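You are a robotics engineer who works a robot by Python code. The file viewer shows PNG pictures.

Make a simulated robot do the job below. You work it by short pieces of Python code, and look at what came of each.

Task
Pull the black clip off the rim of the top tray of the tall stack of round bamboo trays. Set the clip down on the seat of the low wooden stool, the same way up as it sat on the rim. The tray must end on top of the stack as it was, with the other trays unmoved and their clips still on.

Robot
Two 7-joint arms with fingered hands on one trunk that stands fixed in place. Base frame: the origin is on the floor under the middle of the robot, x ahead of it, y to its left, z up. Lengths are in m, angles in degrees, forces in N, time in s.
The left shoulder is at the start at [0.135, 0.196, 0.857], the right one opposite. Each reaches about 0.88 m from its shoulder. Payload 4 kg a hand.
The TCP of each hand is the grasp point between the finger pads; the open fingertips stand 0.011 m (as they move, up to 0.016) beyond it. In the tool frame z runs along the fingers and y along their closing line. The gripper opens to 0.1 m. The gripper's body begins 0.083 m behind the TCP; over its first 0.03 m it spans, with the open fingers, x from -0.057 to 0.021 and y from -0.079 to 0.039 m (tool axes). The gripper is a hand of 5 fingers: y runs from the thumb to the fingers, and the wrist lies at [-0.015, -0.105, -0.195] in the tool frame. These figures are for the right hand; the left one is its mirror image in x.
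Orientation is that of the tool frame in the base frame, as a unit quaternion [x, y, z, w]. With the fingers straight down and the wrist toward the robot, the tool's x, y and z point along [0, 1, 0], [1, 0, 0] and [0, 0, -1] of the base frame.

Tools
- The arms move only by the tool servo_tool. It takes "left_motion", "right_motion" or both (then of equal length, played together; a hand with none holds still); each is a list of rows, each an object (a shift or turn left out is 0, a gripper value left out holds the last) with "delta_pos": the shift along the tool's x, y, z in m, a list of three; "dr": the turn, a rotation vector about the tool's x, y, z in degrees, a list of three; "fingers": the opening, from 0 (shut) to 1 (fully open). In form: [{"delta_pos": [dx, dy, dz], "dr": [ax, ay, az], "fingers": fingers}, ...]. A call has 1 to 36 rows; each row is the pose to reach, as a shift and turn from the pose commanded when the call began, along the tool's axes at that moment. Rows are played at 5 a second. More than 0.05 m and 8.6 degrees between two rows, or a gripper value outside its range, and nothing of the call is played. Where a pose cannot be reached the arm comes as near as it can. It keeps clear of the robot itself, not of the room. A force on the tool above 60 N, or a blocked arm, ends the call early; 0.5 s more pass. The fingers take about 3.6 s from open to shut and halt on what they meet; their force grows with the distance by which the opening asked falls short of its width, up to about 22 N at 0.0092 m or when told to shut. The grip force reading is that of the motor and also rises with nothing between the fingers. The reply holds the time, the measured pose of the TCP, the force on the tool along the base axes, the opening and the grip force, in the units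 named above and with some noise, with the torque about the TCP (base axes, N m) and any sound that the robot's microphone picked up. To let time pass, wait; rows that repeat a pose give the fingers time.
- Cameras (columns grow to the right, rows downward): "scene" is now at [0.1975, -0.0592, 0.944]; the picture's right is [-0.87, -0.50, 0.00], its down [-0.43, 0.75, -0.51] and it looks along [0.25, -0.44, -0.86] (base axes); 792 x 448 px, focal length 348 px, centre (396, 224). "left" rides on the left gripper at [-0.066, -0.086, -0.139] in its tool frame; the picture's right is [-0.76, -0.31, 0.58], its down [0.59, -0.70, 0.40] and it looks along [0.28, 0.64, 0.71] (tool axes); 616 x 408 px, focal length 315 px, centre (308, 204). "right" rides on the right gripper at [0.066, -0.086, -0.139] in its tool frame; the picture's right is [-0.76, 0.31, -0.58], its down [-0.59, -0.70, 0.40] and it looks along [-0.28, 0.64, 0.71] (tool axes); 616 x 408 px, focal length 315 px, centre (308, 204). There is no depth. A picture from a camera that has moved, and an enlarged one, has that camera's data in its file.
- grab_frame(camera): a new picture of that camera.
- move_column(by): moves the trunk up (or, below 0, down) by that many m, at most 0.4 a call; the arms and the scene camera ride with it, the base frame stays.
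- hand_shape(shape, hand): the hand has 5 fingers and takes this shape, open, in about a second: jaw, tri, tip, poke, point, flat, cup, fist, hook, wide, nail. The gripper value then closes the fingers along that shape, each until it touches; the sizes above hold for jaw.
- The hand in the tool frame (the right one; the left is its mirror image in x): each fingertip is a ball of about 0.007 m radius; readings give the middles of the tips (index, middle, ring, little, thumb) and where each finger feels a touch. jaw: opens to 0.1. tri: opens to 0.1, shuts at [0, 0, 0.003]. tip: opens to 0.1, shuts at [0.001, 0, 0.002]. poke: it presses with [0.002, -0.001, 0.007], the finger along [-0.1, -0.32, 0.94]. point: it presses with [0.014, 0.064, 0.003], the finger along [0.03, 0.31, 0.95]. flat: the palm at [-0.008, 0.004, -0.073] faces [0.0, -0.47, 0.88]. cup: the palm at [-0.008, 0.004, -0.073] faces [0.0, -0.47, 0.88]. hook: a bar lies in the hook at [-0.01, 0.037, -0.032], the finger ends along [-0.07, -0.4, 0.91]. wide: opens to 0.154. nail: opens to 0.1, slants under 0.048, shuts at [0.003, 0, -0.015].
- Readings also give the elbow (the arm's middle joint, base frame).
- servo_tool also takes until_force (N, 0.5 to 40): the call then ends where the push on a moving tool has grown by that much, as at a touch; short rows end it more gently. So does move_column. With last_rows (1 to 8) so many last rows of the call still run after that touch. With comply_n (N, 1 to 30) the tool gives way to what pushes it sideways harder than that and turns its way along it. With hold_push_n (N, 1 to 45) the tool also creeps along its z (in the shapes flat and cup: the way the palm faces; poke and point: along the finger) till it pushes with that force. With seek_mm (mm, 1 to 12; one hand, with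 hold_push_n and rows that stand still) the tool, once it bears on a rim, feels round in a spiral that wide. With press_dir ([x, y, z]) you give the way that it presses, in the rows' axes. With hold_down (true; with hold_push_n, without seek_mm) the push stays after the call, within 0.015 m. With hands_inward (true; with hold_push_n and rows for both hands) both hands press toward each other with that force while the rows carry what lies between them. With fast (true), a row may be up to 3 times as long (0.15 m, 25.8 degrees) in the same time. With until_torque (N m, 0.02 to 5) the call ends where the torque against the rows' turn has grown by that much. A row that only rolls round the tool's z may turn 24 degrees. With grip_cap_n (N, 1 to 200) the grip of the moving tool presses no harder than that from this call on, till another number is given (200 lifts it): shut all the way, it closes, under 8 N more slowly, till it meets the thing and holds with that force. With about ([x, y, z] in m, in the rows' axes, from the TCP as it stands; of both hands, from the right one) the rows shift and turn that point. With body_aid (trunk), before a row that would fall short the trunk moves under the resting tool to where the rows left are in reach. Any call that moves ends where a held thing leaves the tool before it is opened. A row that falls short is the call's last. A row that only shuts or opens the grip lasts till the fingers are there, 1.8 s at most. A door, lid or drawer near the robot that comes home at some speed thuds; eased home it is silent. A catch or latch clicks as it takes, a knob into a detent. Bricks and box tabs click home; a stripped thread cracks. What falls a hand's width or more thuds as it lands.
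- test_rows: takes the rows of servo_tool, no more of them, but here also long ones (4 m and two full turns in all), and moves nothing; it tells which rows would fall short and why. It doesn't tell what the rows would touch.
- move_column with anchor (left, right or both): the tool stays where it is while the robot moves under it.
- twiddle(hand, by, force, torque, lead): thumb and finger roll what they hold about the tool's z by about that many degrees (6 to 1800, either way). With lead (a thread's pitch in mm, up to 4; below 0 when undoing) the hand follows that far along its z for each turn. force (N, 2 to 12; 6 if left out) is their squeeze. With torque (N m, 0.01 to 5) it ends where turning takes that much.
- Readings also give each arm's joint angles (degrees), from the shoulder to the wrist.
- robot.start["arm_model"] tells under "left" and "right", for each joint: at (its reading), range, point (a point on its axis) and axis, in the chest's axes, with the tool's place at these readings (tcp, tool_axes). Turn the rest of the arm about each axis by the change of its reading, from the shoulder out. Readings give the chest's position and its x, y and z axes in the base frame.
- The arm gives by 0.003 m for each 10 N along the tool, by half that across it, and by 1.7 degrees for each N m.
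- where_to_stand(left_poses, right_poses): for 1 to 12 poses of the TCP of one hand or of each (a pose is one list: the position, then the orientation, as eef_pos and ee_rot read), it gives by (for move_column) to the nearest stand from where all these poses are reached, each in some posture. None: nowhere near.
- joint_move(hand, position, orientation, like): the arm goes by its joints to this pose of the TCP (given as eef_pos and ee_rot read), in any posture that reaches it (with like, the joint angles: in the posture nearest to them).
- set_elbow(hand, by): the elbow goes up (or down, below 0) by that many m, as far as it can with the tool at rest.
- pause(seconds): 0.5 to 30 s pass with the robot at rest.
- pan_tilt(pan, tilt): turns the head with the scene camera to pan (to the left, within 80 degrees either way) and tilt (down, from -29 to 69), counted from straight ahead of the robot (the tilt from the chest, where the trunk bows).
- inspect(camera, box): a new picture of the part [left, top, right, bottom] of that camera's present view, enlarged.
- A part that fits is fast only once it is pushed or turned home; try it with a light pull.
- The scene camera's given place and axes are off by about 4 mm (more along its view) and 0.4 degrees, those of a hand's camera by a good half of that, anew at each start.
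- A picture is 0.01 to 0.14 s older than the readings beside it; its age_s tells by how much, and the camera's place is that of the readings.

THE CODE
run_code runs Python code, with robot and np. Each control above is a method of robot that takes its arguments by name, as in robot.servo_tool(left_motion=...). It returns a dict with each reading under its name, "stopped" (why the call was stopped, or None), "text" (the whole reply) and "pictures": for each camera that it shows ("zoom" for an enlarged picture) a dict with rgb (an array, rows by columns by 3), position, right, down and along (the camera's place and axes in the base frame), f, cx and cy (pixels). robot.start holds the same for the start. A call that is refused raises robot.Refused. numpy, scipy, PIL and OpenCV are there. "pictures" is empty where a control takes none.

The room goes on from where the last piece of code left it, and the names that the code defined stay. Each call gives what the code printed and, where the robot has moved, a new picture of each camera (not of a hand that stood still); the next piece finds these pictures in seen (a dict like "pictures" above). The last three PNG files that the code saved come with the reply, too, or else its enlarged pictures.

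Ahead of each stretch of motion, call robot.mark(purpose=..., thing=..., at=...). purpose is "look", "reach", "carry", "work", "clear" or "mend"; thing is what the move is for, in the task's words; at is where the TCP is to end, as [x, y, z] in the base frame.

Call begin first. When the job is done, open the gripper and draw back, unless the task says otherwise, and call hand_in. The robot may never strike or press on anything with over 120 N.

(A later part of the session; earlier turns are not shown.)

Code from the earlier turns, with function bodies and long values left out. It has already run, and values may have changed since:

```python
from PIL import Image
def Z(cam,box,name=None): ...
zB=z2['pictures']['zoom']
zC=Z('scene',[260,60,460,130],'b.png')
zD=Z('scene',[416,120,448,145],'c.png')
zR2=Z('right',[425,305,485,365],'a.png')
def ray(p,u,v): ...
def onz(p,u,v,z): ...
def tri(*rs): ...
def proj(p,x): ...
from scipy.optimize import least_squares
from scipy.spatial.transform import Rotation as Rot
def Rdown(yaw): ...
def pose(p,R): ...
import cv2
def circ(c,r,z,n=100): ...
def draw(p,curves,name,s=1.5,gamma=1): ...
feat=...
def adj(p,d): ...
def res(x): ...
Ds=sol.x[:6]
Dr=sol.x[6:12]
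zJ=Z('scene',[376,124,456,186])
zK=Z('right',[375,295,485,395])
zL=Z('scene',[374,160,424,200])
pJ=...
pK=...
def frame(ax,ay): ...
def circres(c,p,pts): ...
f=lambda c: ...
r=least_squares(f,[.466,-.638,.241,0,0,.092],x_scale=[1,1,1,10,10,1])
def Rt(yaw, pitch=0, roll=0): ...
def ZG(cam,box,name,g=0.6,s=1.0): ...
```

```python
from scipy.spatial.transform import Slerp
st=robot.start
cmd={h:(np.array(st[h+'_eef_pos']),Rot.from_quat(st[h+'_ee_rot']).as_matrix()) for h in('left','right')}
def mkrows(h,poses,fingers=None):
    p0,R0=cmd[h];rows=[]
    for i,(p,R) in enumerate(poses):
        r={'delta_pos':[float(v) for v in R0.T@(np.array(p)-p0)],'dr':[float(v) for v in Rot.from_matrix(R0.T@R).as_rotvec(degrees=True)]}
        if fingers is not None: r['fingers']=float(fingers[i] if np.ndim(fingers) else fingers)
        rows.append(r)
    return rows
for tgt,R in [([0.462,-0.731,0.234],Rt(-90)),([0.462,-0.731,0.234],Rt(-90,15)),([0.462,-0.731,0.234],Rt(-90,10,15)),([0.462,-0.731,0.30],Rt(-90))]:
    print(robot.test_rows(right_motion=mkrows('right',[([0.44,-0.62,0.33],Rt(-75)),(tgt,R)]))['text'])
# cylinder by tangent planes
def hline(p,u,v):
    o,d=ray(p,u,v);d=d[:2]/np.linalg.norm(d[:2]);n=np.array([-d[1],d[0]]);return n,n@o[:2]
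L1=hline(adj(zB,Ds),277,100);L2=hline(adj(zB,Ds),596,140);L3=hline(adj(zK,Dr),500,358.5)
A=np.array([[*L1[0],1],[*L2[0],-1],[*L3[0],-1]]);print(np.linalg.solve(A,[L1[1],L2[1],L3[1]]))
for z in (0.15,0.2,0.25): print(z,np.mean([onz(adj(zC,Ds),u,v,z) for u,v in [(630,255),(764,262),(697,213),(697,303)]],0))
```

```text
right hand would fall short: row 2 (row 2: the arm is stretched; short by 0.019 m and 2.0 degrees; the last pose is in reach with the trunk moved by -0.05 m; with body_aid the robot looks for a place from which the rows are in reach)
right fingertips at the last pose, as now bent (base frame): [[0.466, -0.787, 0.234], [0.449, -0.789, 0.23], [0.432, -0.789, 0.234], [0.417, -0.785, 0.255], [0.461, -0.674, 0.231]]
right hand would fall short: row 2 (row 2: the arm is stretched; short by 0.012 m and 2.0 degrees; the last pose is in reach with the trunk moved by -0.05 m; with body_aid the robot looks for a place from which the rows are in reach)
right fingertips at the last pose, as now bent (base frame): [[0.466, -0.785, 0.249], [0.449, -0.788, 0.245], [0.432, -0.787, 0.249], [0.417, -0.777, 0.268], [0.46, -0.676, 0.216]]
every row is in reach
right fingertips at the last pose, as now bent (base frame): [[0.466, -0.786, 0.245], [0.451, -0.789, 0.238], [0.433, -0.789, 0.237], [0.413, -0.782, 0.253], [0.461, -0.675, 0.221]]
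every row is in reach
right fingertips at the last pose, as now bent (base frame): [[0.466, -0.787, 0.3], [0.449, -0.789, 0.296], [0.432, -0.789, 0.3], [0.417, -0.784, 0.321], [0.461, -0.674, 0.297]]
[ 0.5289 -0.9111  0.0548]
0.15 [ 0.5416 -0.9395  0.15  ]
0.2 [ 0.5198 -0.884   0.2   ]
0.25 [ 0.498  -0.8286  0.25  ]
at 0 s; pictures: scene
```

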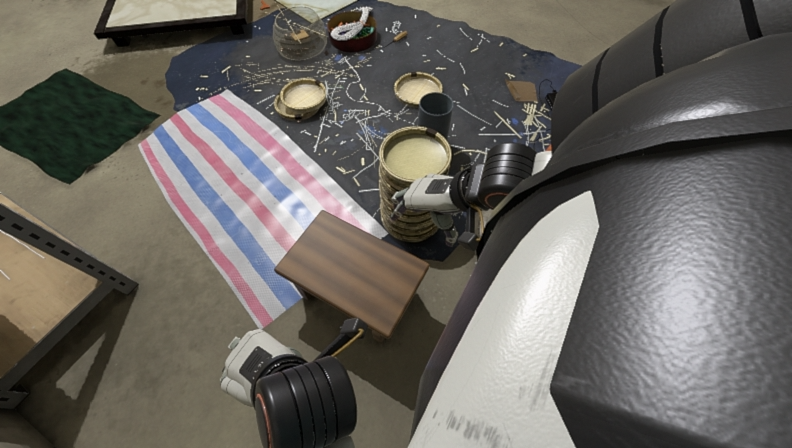

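```python
robot.mark(purpose='reach',thing='black clip on the top tray',at=[0.462,-0.731,0.238])
r=robot.move_column(by=-0.055);print(r['text'])
r=robot.hand_shape(shape='tri',hand='right');print(r['text'])
last=r
```

```text
clock: 1.3
left_eef_pos: [0.3775, -0.0499, 0.3472]
left_ee_rot: [0.706, 0.708, 0.001, -0.001]
left_ft_force: [0.4, 0.5, 0.6]
left_moment: [0.02, -0.01, 0.0]
left_width: 0.0997
left_grip_force: 0.0
left_shape: jaw
left_fingertips: [[-0.0063, 0.055, -0.0004], [0.0111, 0.0575, 0.0041], [0.0286, 0.0574, 0.0002], [0.043, 0.0529, -0.0207], [-0.0003, -0.0584, 0.0033]]
left_joint angles: [11.3, 5.3, -53.7, 124.0, -38.4, -84.4, 46.0]
left_elbow: [0.0767, 0.2022, 0.4643]
right_eef_pos: [0.3124, -0.3643, 0.3286]
right_ee_rot: [0.706, 0.708, 0.0, -0.001]
right_ft_force: [0.3, -0.6, -0.2]
right_moment: [-0.02, -0.01, -0.01]
right_width: 0.0998
right_grip_force: 0.1
right_shape: jaw
right_fingertips: [[0.0056, 0.0551, 0.0005], [-0.0106, 0.0569, 0.0045], [-0.0278, 0.0579, 0.0012], [-0.0433, 0.053, -0.0205], [-0.0005, -0.0578, 0.0029]]
right_joint angles: [-37.6, 34.7, 22.4, 130.5, 28.3, -33.3, 13.8]
right_elbow: [-0.0801, -0.4002, 0.6586]
trunk travel left (down, up): [-0.006, 0.741]
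chest position: [0.1389, 0.0003, 0.808]
chest axes: [[0.8848, 0.0001, -0.466], [0.0, 1.0, 0.0002], [0.466, -0.0001, 0.8848]]
head pan, tilt: [-60.1, 59.3]
clock: 2.2
left_eef_pos: [0.3776, -0.05, 0.3469]
left_ee_rot: [0.706, 0.708, 0.0, 0.0]
left_ft_force: [0.9, 0.3, 0.1]
left_moment: [0.03, -0.07, 0.01]
left_width: 0.0997
left_grip_force: 0.1
left_shape: jaw
left_fingertips: [[-0.0063, 0.055, -0.0004], [0.0111, 0.0575, 0.0041], [0.0286, 0.0574, 0.0002], [0.043, 0.0529, -0.0207], [-0.0003, -0.0584, 0.0033]]
left_joint angles: [11.3, 5.3, -53.6, 124.0, -38.2, -84.3, 46.1]
left_elbow: [0.0767, 0.2022, 0.4643]
right_eef_pos: [0.3124, -0.3642, 0.3285]
right_ee_rot: [0.707, 0.707, -0.002, -0.001]
right_ft_force: [0.6, 0.0, -0.7]
right_moment: [0.0, -0.04, -0.02]
right_width: 0.0998
right_grip_force: 0.0
right_shape: tri
right_fingertips: [[0.0075, 0.0544, -0.0012], [-0.0091, 0.0575, 0.0035], [-0.0246, -0.0151, -0.0369], [-0.0348, -0.0142, -0.0407], [-0.0005, -0.0578, 0.0029]]
right_joint angles: [-37.5, 34.7, 22.3, 130.4, 28.3, -33.4, 13.8]
right_elbow: [-0.0799, -0.3999, 0.6563]
trunk travel left (down, up): [-0.006, 0.741]
chest position: [0.1387, 0.0003, 0.8081]
chest axes: [[0.8849, 0.0001, -0.4658], [0.0, 1.0, 0.0001], [0.4658, -0.0001, 0.8849]]
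head pan, tilt: [-60.1, 59.3]
at 2 s; pictures: scene, right, left
```

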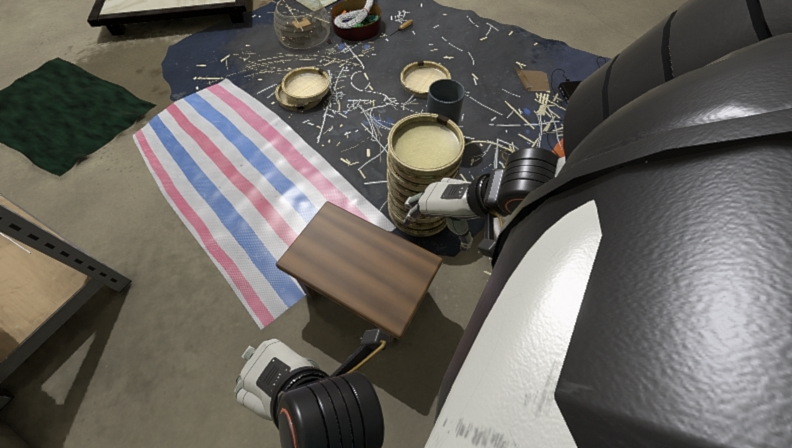

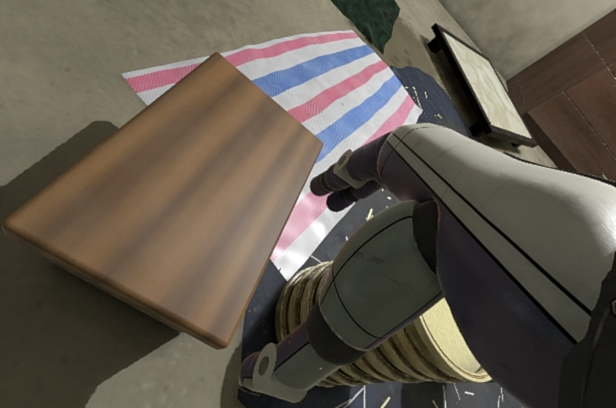

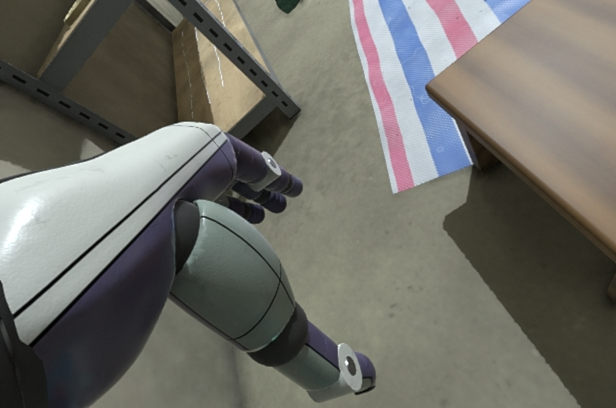

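```python
ref_full=robot.grab_frame(camera='scene')['pictures']['scene']
ref_top=Z('scene',[384,108,470,180]); ref_stack=Z('scene',[370,100,480,245])
for h in('left','right'): cmd[h]=(np.array(last[h+'_eef_pos']),Rot.from_quat(last[h+'_ee_rot']).as_matrix())
def show(r,h='right'):
    print('stopped',r['stopped'],'t',r['clock'])
    for k in('eef_pos','ee_rot','ft_force','moment','width','grip_force','fingertips','joint angles'): print(' ',k,r.get(h+'_'+k))
    for k in r:
        if k not in robot.start: print(' *',k,r[k])
def smooth(n):
    t=np.arange(1,n+1)/n;return 0.5*(t+ t*t*(3-2*t)) if n>3 else t
def path(h,p1,R1,n,via=None):
    p0,R0=cmd[h];p1=np.array(p1,float);sl=Slerp([0,1],Rot.from_matrix([R0,R1]))
    c=(p0+p1)/2 if via is None else np.array(via)
    return [((1-s)**2*p0+2*s*(1-s)*c+s*s*p1,sl(min(s,1)).as_matrix()) for s in smooth(n)]
def go(h,poses,fingers=None,**kw):
    global last
    r=robot.servo_tool(**{h+'_motion':mkrows(h,poses,fingers)},**kw);last=r
    if r['stopped']: cmd[h]=(np.array(r[h+'_eef_pos']),Rot.from_quat(r[h+'_ee_rot']).as_matrix())
    else: cmd[h]=(np.array(poses[-1][0],float),poses[-1][1])
    show(r,h);return r
P=path('right',[0.458,-0.71,0.295],Rt(-90),15,via=[0.41,-0.55,0.345])
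t=robot.test_rows(right_motion=mkrows('right',P));print(t['text'])
if 'every row' in t['text']:
    r=go('right',P,np.linspace(0.95,0.4,15))
    h1=r['pictures'].get('right')
```

```text
every row is in reach
right fingertips at the last pose, as now bent (base frame): [[0.466, -0.764, 0.297], [0.449, -0.766, 0.293], [0.434, -0.694, 0.333], [0.423, -0.695, 0.338], [0.458, -0.651, 0.294]]
stopped None t 5.7
  eef_pos [0.4578, -0.7088, 0.2971]
  ee_rot [1.0, -0.001, 0.002, -0.001]
  ft_force [0.2, -0.1, 0.0]
  moment [0.0, 0.0, -0.01]
  width 0.0405
  grip_force 0.0
  fingertips [[0.0084, 0.0273, 0.004], [-0.0084, 0.0273, 0.0035], [-0.0236, -0.0173, -0.041], [-0.0327, -0.0156, -0.0488], [-0.0006, -0.0288, 0.0037]]
  joint angles [29.8, 35.7, 28.0, 66.7, -2.0, -67.4, 61.8]
 * right joints allow a turn about the tool's z of [50.0, -100.0]
at 6 s; pictures: scene, right, 070_zoom.png, 071_zoom.png
```

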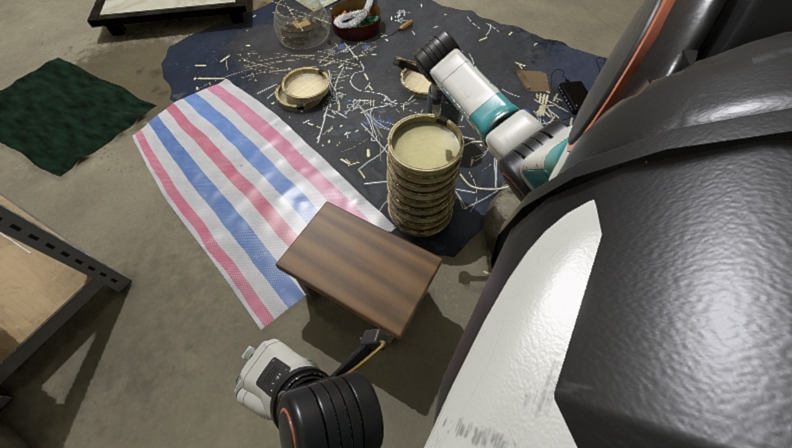

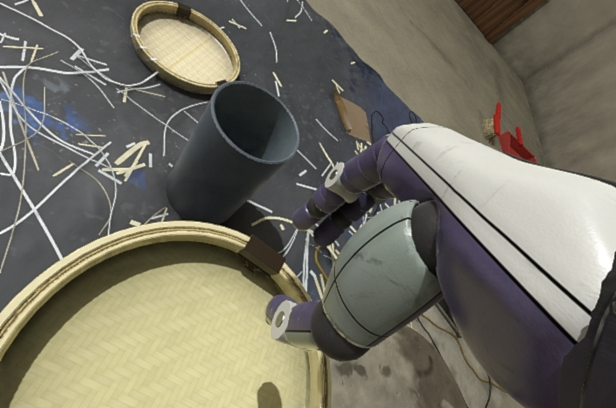

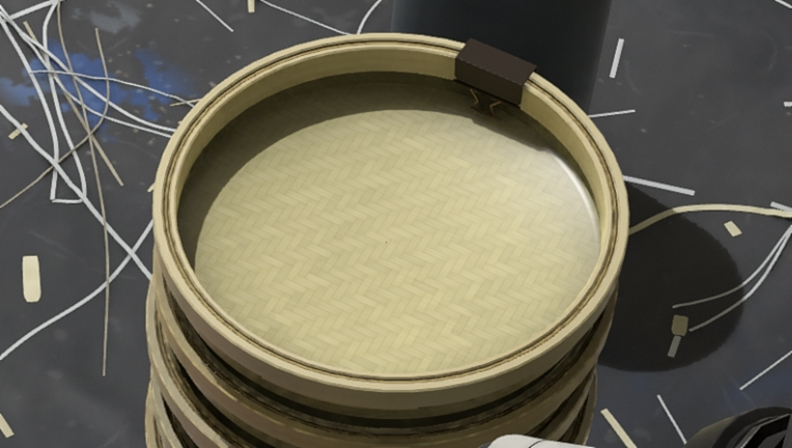

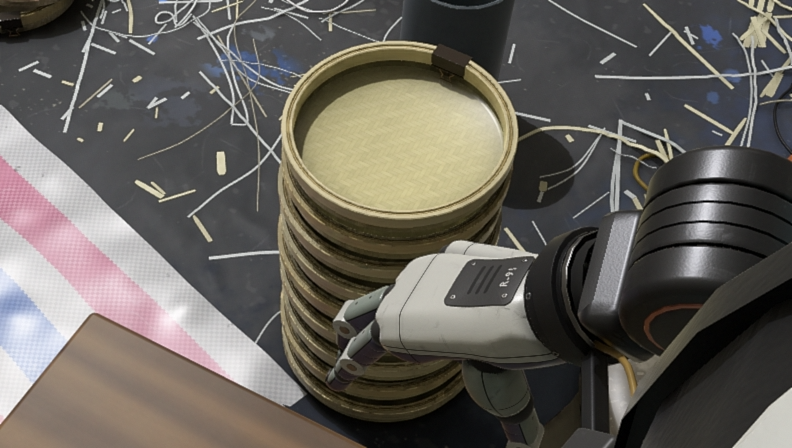

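```python
hA=ZG('right',[218,222,308,290],'a.png',0.6,2)
sA=ZG('scene',[415,85,475,135],'b.png',0.6,2)
ref_stack2=ZG('scene',[370,100,480,245],'c.png',0.8,2)
print({k:v for k,v in hA.items() if k!='rgb'})
```

```text
{'position': array([ 0.5225, -0.6233,  0.4361]), 'right': array([-0.7603, -0.3039,  0.5741]), 'down': array([-0.5846,  0.7056, -0.4006]), 'along': array([-0.2833, -0.6401, -0.7141]), 'f': 1889.2, 'cx': 578.0, 'cy': -108.0, 'age_s': 0.044}
at 6 s; pictures: a.png, b.png, c.png
```

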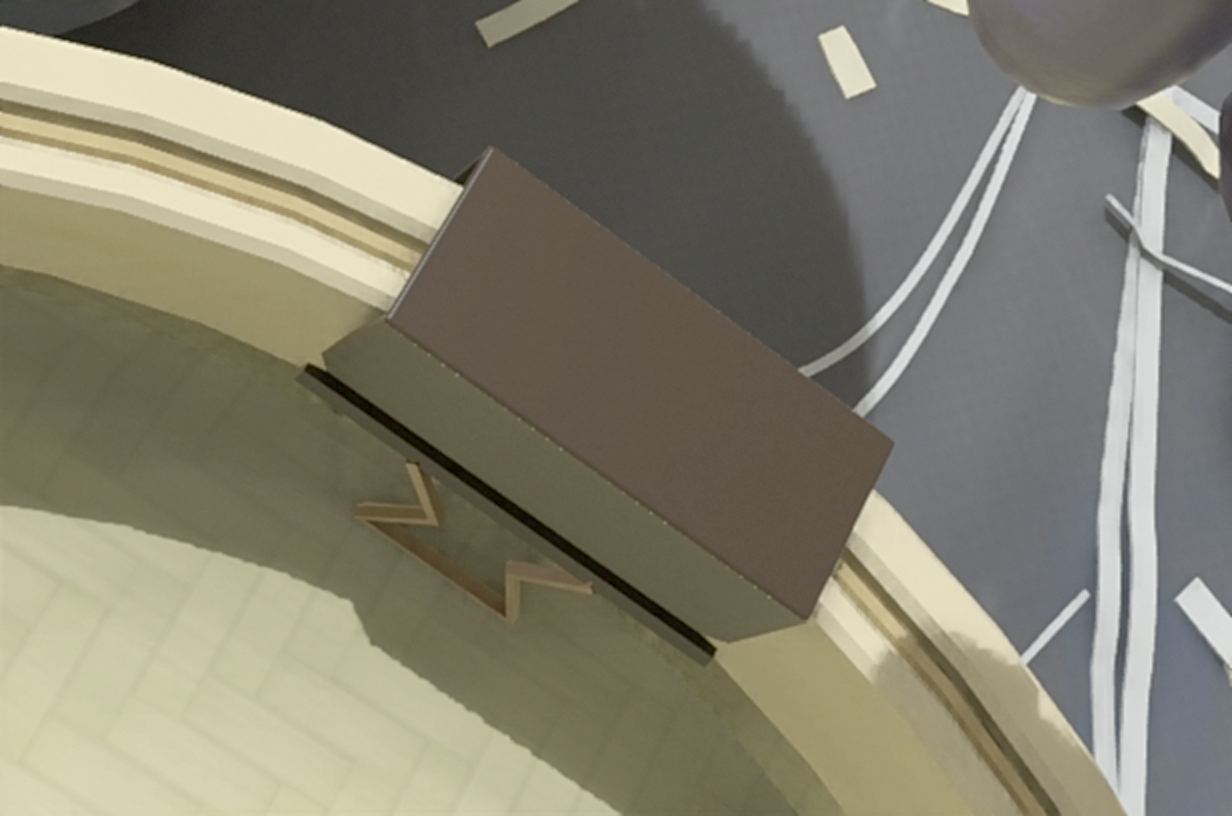

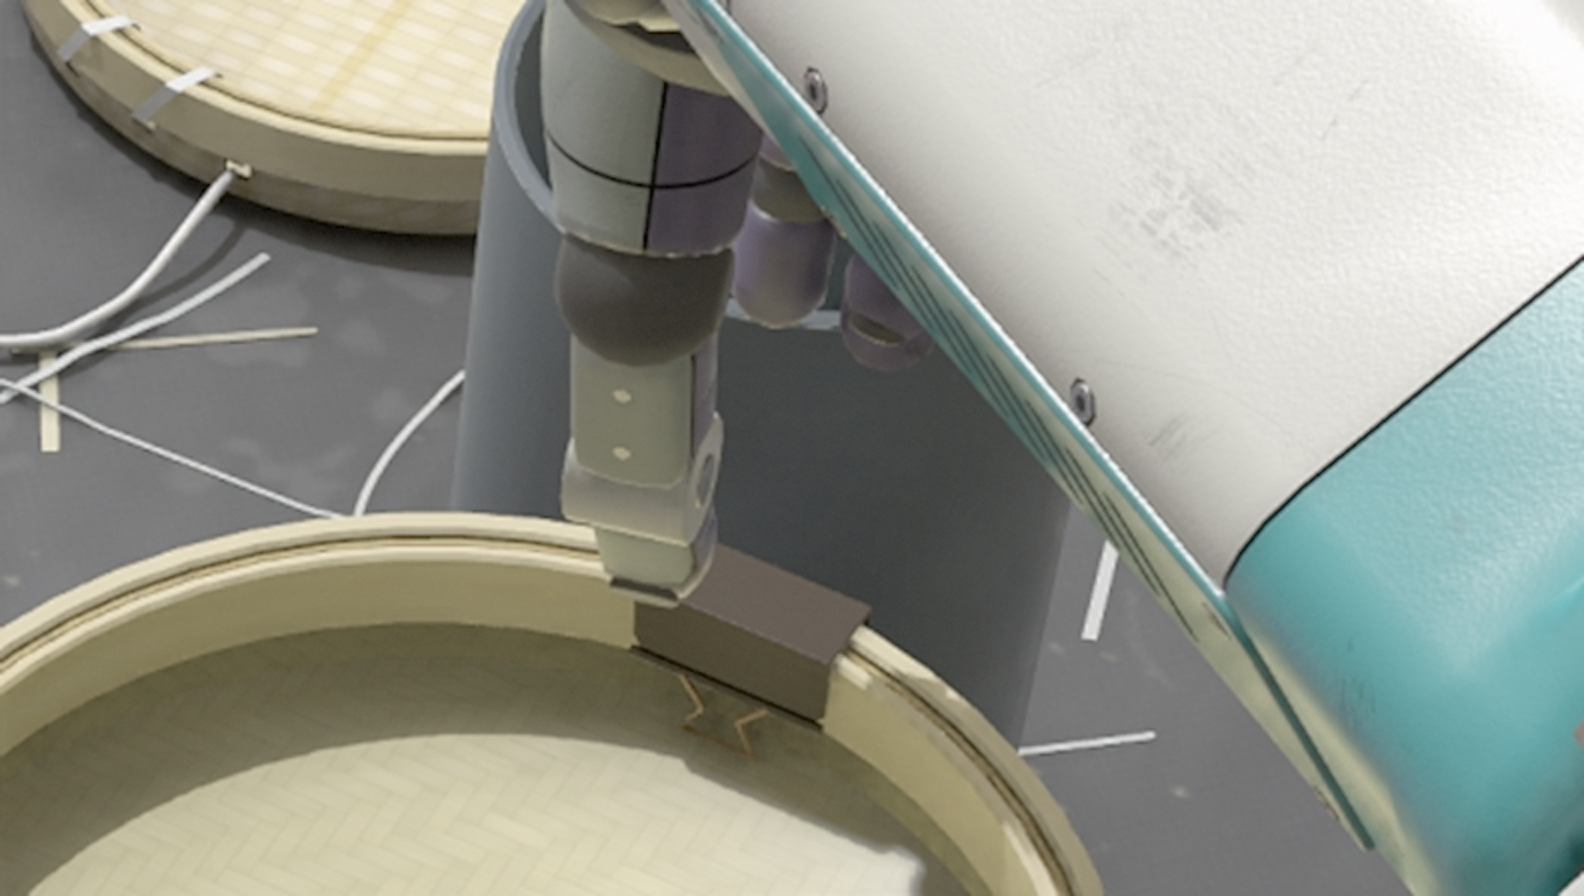

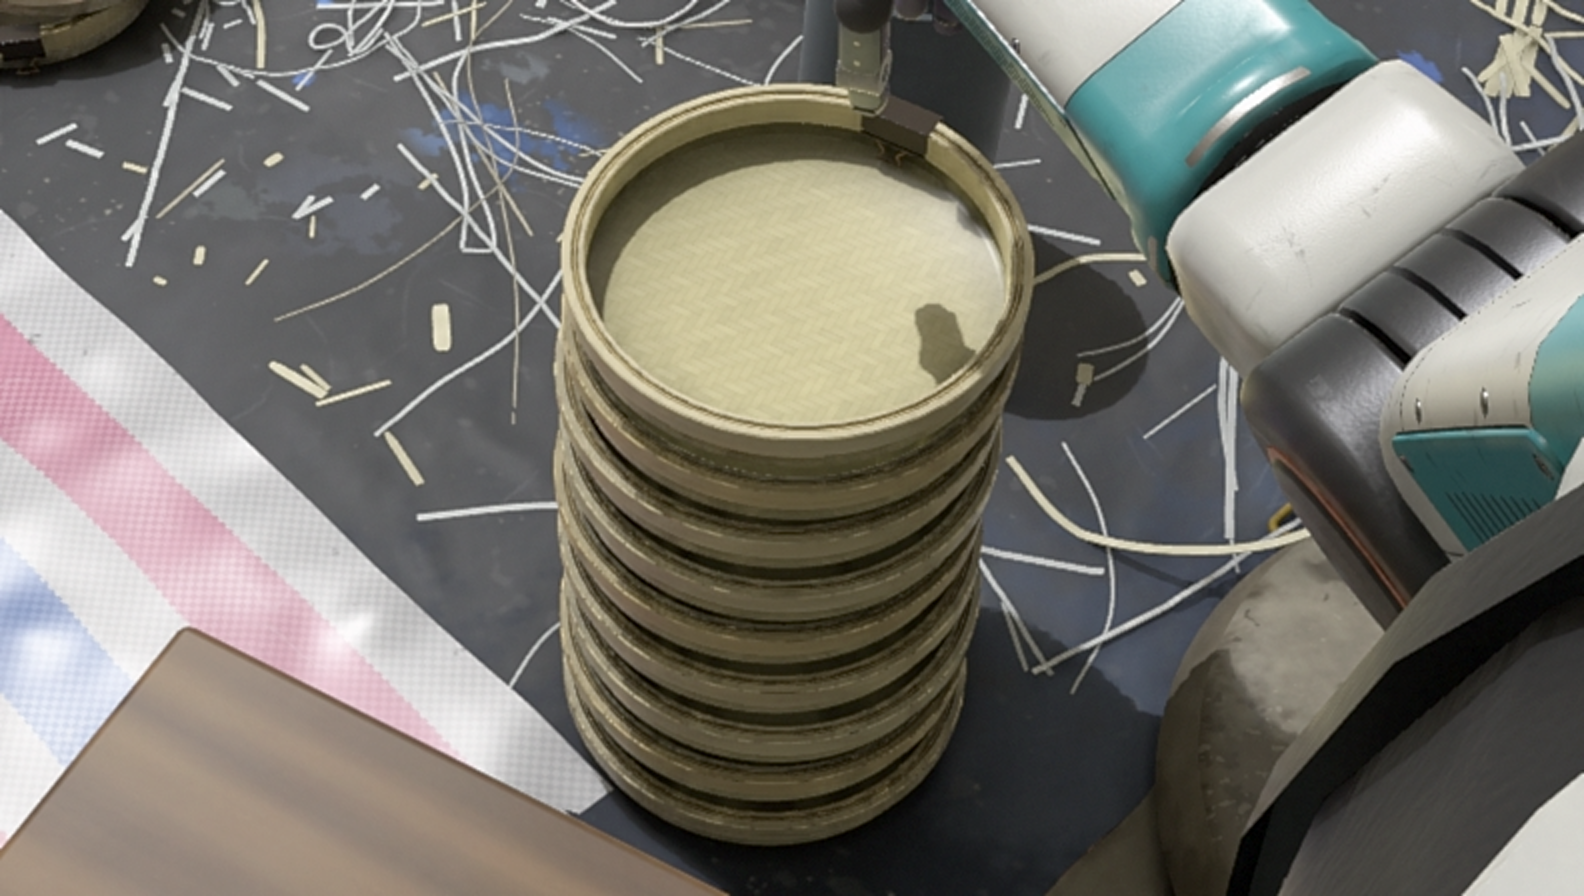

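```python
def adjc(p,d):
    B=np.stack([p['right'],p['down'],p['along']],1)
    return adj(p,np.r_[B@d[:3],B@d[3:]])
hF=ZG('right',[255,190,345,345],'a.png',0.6,2)
feat2=feat[:6]+[feat[9]]+[
 ([('s',zD,449,311),('r',zR2,312,286),('r',hA,707/2,664/2)],None),   # lip inner -x
 ([('s',zD,290,241),('r',zR2,315,151),('r',hA,299/2,377/2)],None),   # lip inner +x
 ([('s',zD,454,262),('r',zR2,364,279),('r',hA,807/2,620/2),('s',sA,831/2,663/2)],None), # top inner -x
 ([('s',zD,292,191),('r',hA,387/2,319/2),('s',ref_top,455,59)],None), # top inner +x
 ([('s',zD,330,142),('r',hA,491/2,147/2),('s',ref_top,470,38.5)],None), # top outer +x
 ([('s',zD,489,214),('r',hA,894/2,442/2),('s',sA,871/2,608/2)],None), # top outer -x
 ([('s',ref_top,680,325),('r',hA,847/2,62/2)],0.003),
]
def BA(feat):
    X0=np.array([tri(*[ray(p,u,v) for c,p,u,v in obs])[0] for obs,z in feat])
    def res(x):
        D={'s':x[:6],'r':x[6:12],'l':x[12:18]};X=x[18:].reshape(-1,3);r=[]
        r+=list(D['s'][:3]/[.003,.003,.005])+list(D['s'][3:]/np.radians(.3))
        for k in 'rl': r+=list(D[k][:3]/[.0017,.0017,.003])+list(D[k][3:]/np.radians(.18))
        for (obs,z),P in zip(feat,X):
            for c,p,u,v in obs: r+=list((proj(adjc(p,D[c]),P)-[u,v])/max(1.5,p['f']/1000))
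            if z is not None: r.append((P[2]-z)/.002)
        return np.array(r)
    sol=least_squares(res,np.r_[np.zeros(18),X0.ravel()])
    C=np.linalg.inv(sol.jac.T@sol.jac)
    print(sol.cost,sol.x[:18].reshape(3,6),np.c_[sol.x[18:].reshape(-1,3),np.sqrt(np.diag(C))[18:].reshape(-1,3)],sep='\n')
    return sol
sol2=BA(feat2)
for z in (0.236,0.24,0.244,0.248):
    Q=np.array([onz(hA,u/2,v/2,z) for u,v in [(807,620),(387,319),(491,147),(894,442)]]);print(z,Q.mean(0),np.linalg.norm(np.roll(Q,-1,0)-Q,axis=1),np.degrees(np.arctan2(*(Q[1]-Q[0]+Q[2]-Q[3])[1::-1])))
```

```text
553.1795537215725
[[-0.0197  0.0171 -0.0014  0.0178  0.0411 -0.0267]
 [ 0.0133 -0.0031 -0.0042 -0.0229 -0.0191 -0.0226]
 [ 0.004   0.0023 -0.0043 -0.0043  0.0092  0.0007]]
[[ 0.2725 -0.5183  0.0014  0.0011  0.0018  0.002 ]
 [ 0.47   -0.4944  0.0028  0.0016  0.0018  0.002 ]
 [ 0.596  -0.0925  0.0029  0.0022  0.0019  0.0019]
 [ 1.3698 -0.3651  0.0006  0.0073  0.0037  0.002 ]
 [ 0.5952 -0.4011  0.1763  0.0031  0.0021  0.0037]
 [ 0.593  -0.207   0.1734  0.0027  0.0016  0.0031]
 [ 0.6248 -0.6045  0.0035  0.002   0.0021  0.0019]
 [ 0.4388 -0.7222  0.2434  0.0009  0.0009  0.0018]
 [ 0.4696 -0.723   0.2426  0.001   0.0009  0.0019]
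 [ 0.4394 -0.7217  0.2564  0.0009  0.0009  0.0018]
 [ 0.4707 -0.721   0.259   0.0011  0.0012  0.0022]
 [ 0.4706 -0.7329  0.2603  0.0011  0.0013  0.0022]
 [ 0.44   -0.7332  0.2591  0.001   0.0011  0.002 ]
 [ 0.3697 -0.9226 -0.0049  0.0013  0.0016  0.0019]]
0.236 [ 0.4583 -0.7374  0.236 ] [0.0325 0.0138 0.0326 0.0139] -2.03683122084298
0.24 [ 0.4596 -0.7352  0.24  ] [0.0318 0.0135 0.0319 0.0137] -2.0368312208430392
0.244 [ 0.4609 -0.7329  0.244 ] [0.0312 0.0132 0.0313 0.0134] -2.0368312208429025
0.248 [ 0.4622 -0.7306  0.248 ] [0.0305 0.013  0.0306 0.0131] -2.036831220842864
at 6 s; pictures: a.png
```

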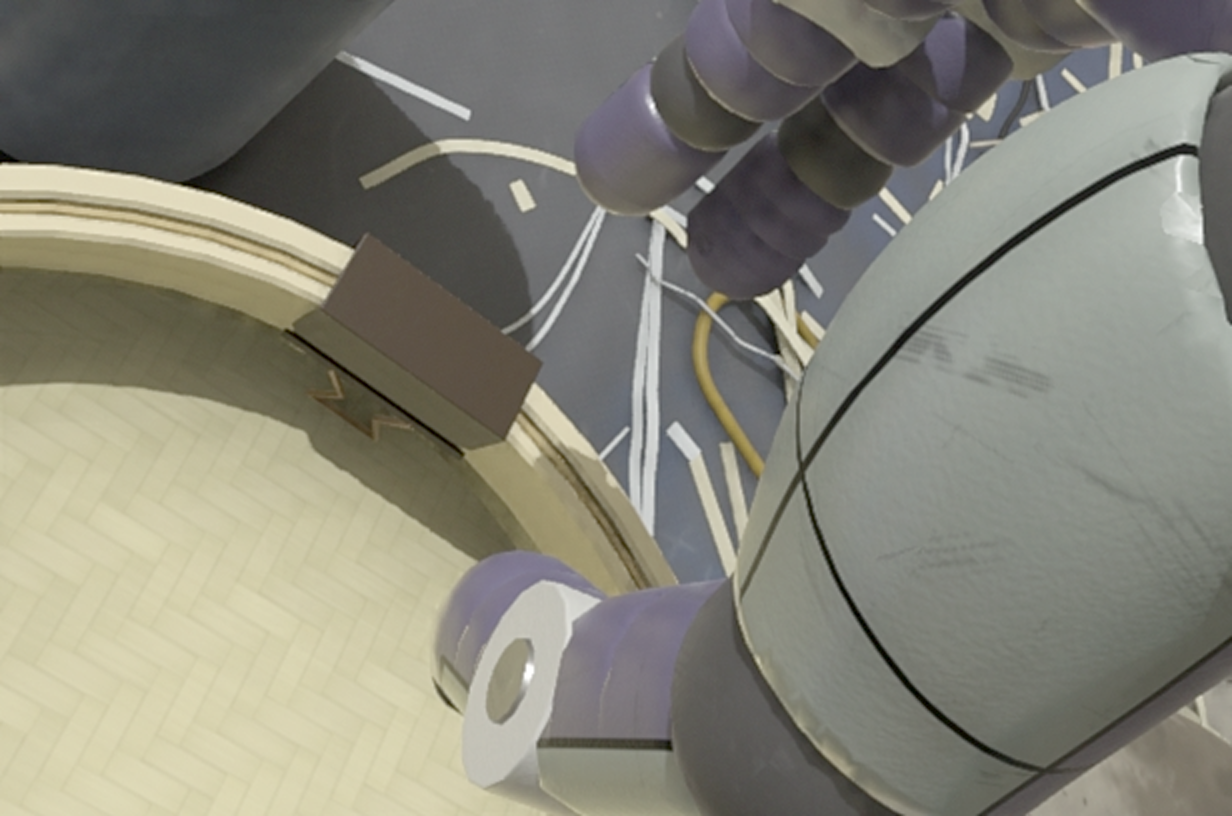

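```python
print(tri(ray(ref_top,733,228),ray(hA,847/2,62/2)))
feat2[-1]=([('s',ref_top,733,228),('r',hA,847/2,62/2)],0.003)
sol2=BA(feat2)
Dsc,Drc=sol2.x[:6],sol2.x[6:12]
def tips(r,h='right'):
    return np.array(r[h+'_eef_pos'])+np.array(r[h+'_fingertips'])@Rot.from_quat(r[h+'_ee_rot']).as_matrix().T
T=tips(last)
print(proj(hF,T[[0,1,4]])*2,proj(adjc(hF,Drc),T[[0,1,4]])*2,proj(adjc(sA,Dsc),T[[0,1,4]])*2,sep='\n')
```

```text
(array([ 0.386 , -0.9147,  0.0225]), [np.float64(0.0029157219563930156), np.float64(0.002915721956392993)])
6.6009035252699695
[[ 0.0012  0.0008 -0.0019 -0.0031  0.0069  0.0005]
 [-0.0005  0.0007 -0.002  -0.     -0.0001  0.0025]
 [ 0.      0.0004  0.     -0.001   0.0007 -0.0005]]
[[ 0.2824 -0.5013  0.0011  0.0011  0.0017  0.002 ]
 [ 0.4802 -0.4824  0.0021  0.0017  0.0018  0.002 ]
 [ 0.6163 -0.0818  0.0017  0.0023  0.0019  0.0019]
 [ 1.4338 -0.3699  0.0018  0.0079  0.0039  0.002 ]
 [ 0.6048 -0.3967  0.1757  0.0032  0.0021  0.0037]
 [ 0.6044 -0.2015  0.1758  0.0028  0.0016  0.0032]
 [ 0.6352 -0.5937  0.0029  0.0021  0.0021  0.0019]
 [ 0.4444 -0.7267  0.2273  0.0009  0.0009  0.0018]
 [ 0.4764 -0.7279  0.2271  0.001   0.001   0.0019]
 [ 0.4445 -0.7261  0.2402  0.0009  0.0009  0.0018]
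 [ 0.4763 -0.7277  0.2397  0.0011  0.0012  0.0022]
 [ 0.4759 -0.7408  0.2404  0.0011  0.0013  0.0022]
 [ 0.444  -0.7396  0.2405  0.001   0.0011  0.002 ]
 [ 0.3787 -0.93    0.0037  0.0013  0.0017  0.0019]]
[[614.721  166.4085]
 [726.48   246.6324]
 [498.7037 658.7603]]
[[620.328  159.595 ]
 [731.0185 238.877 ]
 [508.0883 644.4899]]
[[769.6405 278.3649]
 [879.0607 317.1673]
 [649.5852 542.9434]]
at 6 s; pictures: none, as the robot has not moved
```

```python
cmd['right']=(np.array([0.4578,-0.7089,0.2971]),cmd['right'][1])
Rg=Rt(-92.2)
pg=np.array([0.4603,-0.7343,0.2400])
robot.mark(purpose='reach',thing='black clip on the top tray',at=pg.tolist())
P=path('right',pg,Rg,8,via=[0.460,-0.736,0.285])
r=go('right',P,np.linspace(0.39,0.28,8),until_force=4)
hB=ZG('right',[250,215,350,315],'a.png',0.6,2)
sB=ZG('scene',[415,90,475,140],'b.png',0.6,2)
```

```text
stopped None t 9.0
  eef_pos [0.4611, -0.7348, 0.238]
  ee_rot [1.0, -0.019, 0.001, -0.002]
  ft_force [-0.1, 0.4, 0.6]
  moment [0.01, 0.02, -0.01]
  width 0.0283
  grip_force 0.1
  fingertips [[0.0087, 0.0214, 0.0045], [-0.0091, 0.0212, 0.0038], [-0.0232, -0.0173, -0.0402], [-0.0327, -0.0156, -0.0488], [-0.0001, -0.0223, 0.0029]]
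  joint angles [40.9, 37.4, 23.7, 41.8, -6.3, -52.6, 64.3]
 * right joints allow a turn about the tool's z of [20.0, -50.0]
at 9 s; pictures: scene, right, a.png, b.png
```

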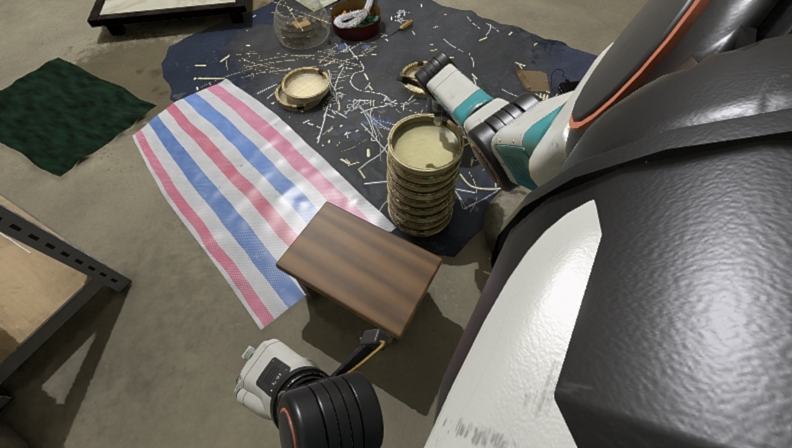

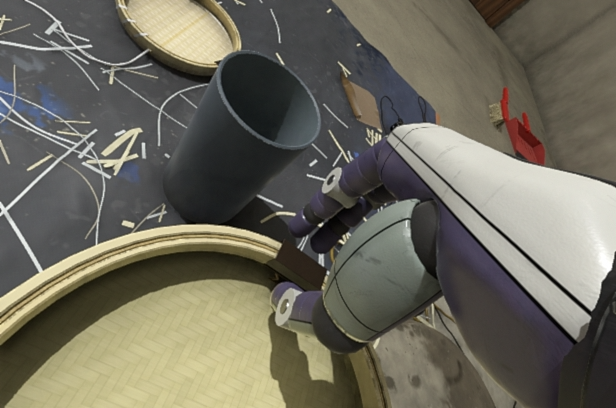

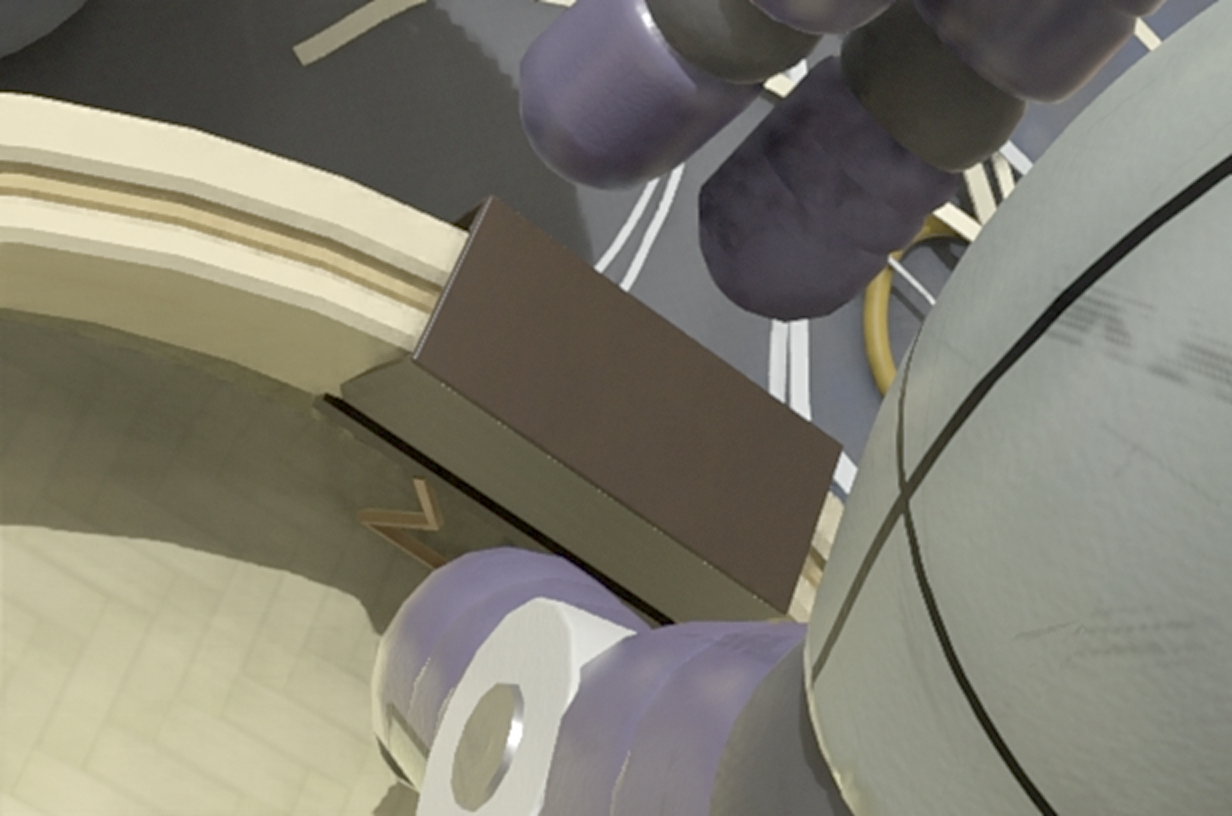

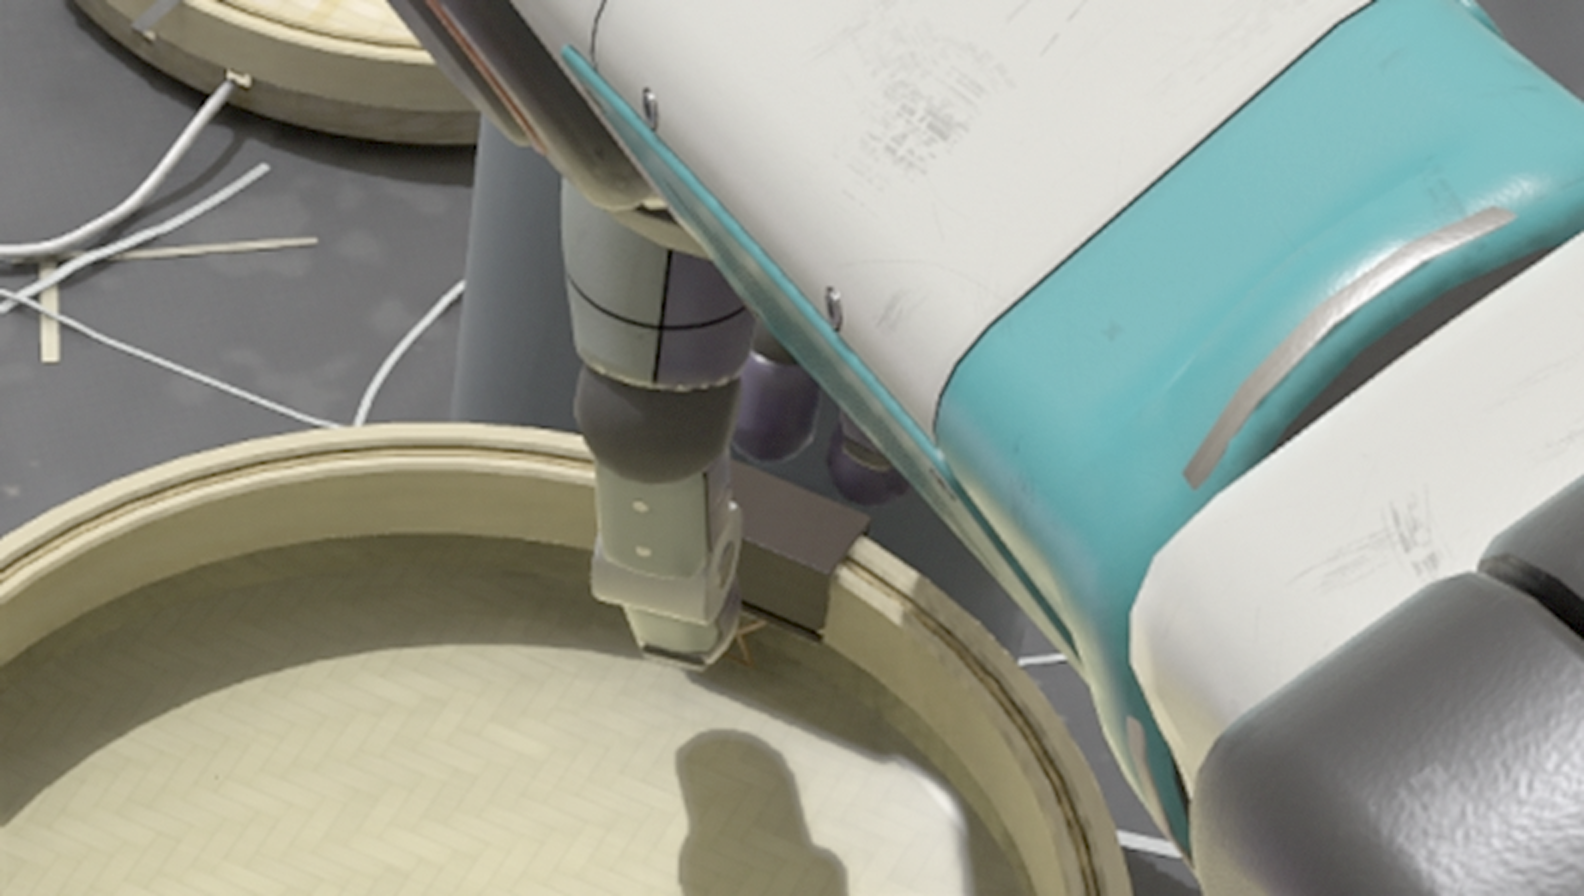

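```python
feat3=[(list(o),z) for o,z in feat2]
for i,(u,v) in zip((8,9,10,11,12),[(316,405),(787,615),(413,359),(492,196),(843,446)]): feat3[i][0].append(('r',hB,u/2,v/2))
sol3=BA(feat3);Dsc,Drc=sol3.x[:6],sol3.x[6:12]
X=sol3.x[18:].reshape(-1,3);print('clip top',X[9:13].mean(0))
T=tips(last);print(T[[0,1,4]])
print(proj(adjc(hB,Drc),T[[0,1,4]])*2,proj(adjc(sB,Dsc),T[[0,1,4]])*2,sep='\n')
g=robot.grab_frame(camera='right');print(g['text'],g.keys())
print(hB['position'],g['pictures']['right']['position'])
```

```text
21.097582027836907
[[ 0.0014  0.0024 -0.0034 -0.0019  0.0056  0.004 ]
 [-0.0009  0.0026 -0.0025  0.0054  0.0014  0.007 ]
 [-0.0005  0.0001  0.0003 -0.0003 -0.0004 -0.0008]]
[[ 0.2836 -0.4998  0.0011  0.001   0.0015  0.002 ]
 [ 0.4815 -0.4816  0.0022  0.0017  0.0016  0.002 ]
 [ 0.6188 -0.0806  0.0022  0.0022  0.0017  0.0019]
 [ 1.4449 -0.3708  0.0024  0.0077  0.0038  0.002 ]
 [ 0.6062 -0.3966  0.1759  0.0032  0.002   0.0037]
 [ 0.6059 -0.2008  0.1767  0.0028  0.0015  0.0031]
 [ 0.6366 -0.5934  0.0031  0.0021  0.0019  0.0019]
 [ 0.4442 -0.7264  0.2267  0.0009  0.0008  0.0017]
 [ 0.4764 -0.7281  0.2263  0.001   0.0009  0.0017]
 [ 0.4443 -0.7261  0.2396  0.0009  0.0008  0.0016]
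 [ 0.4762 -0.7276  0.2393  0.001   0.001   0.0018]
 [ 0.4758 -0.7407  0.2403  0.001   0.0011  0.0018]
 [ 0.4438 -0.7396  0.24    0.001   0.001   0.0017]
 [ 0.3787 -0.9317  0.0029  0.0012  0.0017  0.0018]]
clip top [ 0.46   -0.7335  0.2398]
[[ 0.469  -0.7565  0.2334]
 [ 0.4512 -0.7556  0.2341]
 [ 0.4619 -0.7125  0.2352]]
[[583.9817 107.6098]
 [769.464  239.4736]
 [479.6667 693.2793]]
[[761.0013 424.4188]
 [866.9387 465.8301]
 [676.544  614.8139]]
taken dict_keys(['stopped', 'text', 'taken', 'pictures'])
[ 0.5291 -0.6523  0.3784] [ 0.5291 -0.6523  0.3784]
at 9 s; pictures: none, as the robot has not moved
```

```python
Dsc,Drc=sol2.x[:6],sol2.x[6:12]
model=np.array([[-.016,.00675,0],[.016,.00675,0],[.016,-.00675,0],[-.016,-.00675,0]])
def clipfit(p,uv):
    f=lambda x:(proj(p,x[:3]+model@Rot.from_euler('z',x[3]).as_matrix().T)-np.array(uv)/2).ravel()
    r=least_squares(f,[.46,-.733,.24,0]);return r.x[:3],np.degrees(r.x[3]),r.fun
for D in (np.zeros(6),Drc):
    print(clipfit(adjc(hA,D),[(807,620),(387,319),(491,147),(894,442)]))
    print(clipfit(adjc(hB,D),[(787,615),(413,359),(492,196),(843,446)]))
    print(proj(adjc(hB,D),T[[0,1,4]])*2)
print(proj(adjc(sB,Dsc),T[[0,1,4]])*2)
```

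```text
(array([ 0.4594, -0.7356,  0.2393]), np.float64(-2.1095654849213004), array([ 0.8891, -0.0892,  0.2739, -0.305 , -0.3967, -0.118 , -0.807 ,
        0.5434]))
(array([ 0.4598, -0.7364,  0.2398]), np.float64(-2.0737929713657435), array([ 0.538 , -0.0717,  0.9066, -0.1378, -0.9583, -0.3906, -0.5607,
        0.6389]))
[[572.7398 130.9451]
 [759.9138 264.8565]
 [460.7061 730.0366]]
(array([ 0.4601, -0.7337,  0.2401]), np.float64(-2.2548555671964094), array([ 0.9001, -0.1385,  0.2401, -0.3531, -0.4088, -0.0531, -0.7695,
        0.5791]))
(array([ 0.4605, -0.7345,  0.2405]), np.float64(-2.2205491477507078), array([ 0.5602, -0.1211,  0.8753, -0.1929, -0.9806, -0.3208, -0.5258,
        0.6781]))
[[582.1783 119.5035]
 [767.5335 251.8264]
 [474.4099 709.5018]]
[[762.4081 426.5809]
 [868.3726 468.5388]
 [677.1785 617.2357]]
at 9 s; pictures: none, as the robot has not moved
```

```python
robot.mark(purpose='work',thing='black clip: pinch it',at=[0.4603,-0.7345,0.241])
pg=np.array([0.4601,-0.7345,0.2408])
r=go('right',[(pg,Rg),(pg,Rg)],[0.22,0.0],grip_cap_n=4)
hC=ZG('right',[250,215,350,315],'a.png',0.6,2)
sC=ZG('scene',[384,108,470,180],'b.png',0.8,2)
hC_full=r['pictures']['right']
```

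```text
stopped None t 11.1
  eef_pos [0.4607, -0.7343, 0.2403]
  ee_rot [1.0, -0.019, 0.001, -0.002]
  ft_force [0.0, 0.4, -0.5]
  moment [-0.01, 0.02, -0.02]
  width 0.0117
  grip_force 3.8
  fingertips [[0.0092, 0.0128, 0.0028], [-0.0078, 0.0116, 0.0036], [-0.0241, -0.0182, -0.0452], [-0.0323, -0.0176, -0.0539], [0.0013, -0.0126, 0.0026]]
  joint angles [40.7, 37.4, 23.8, 42.3, -6.2, -53.0, 64.2]
 * right_touch [[0.0095, 0.0071, 0.0027], [-0.0084, 0.0076, 0.0051], None, None, [0.0, -0.0072, 0.0029]]
 * right joints allow a turn about the tool's z of [20.0, -50.0]
Traceback (most recent call last):
  File "code21", line 7, in <module>
    hC_full=r['pictures']['right']
            ~~~~~~~~~~~~~^^^^^^^^^
KeyError: 'right'
at 11 s; pictures: scene, right, a.png, b.png
```

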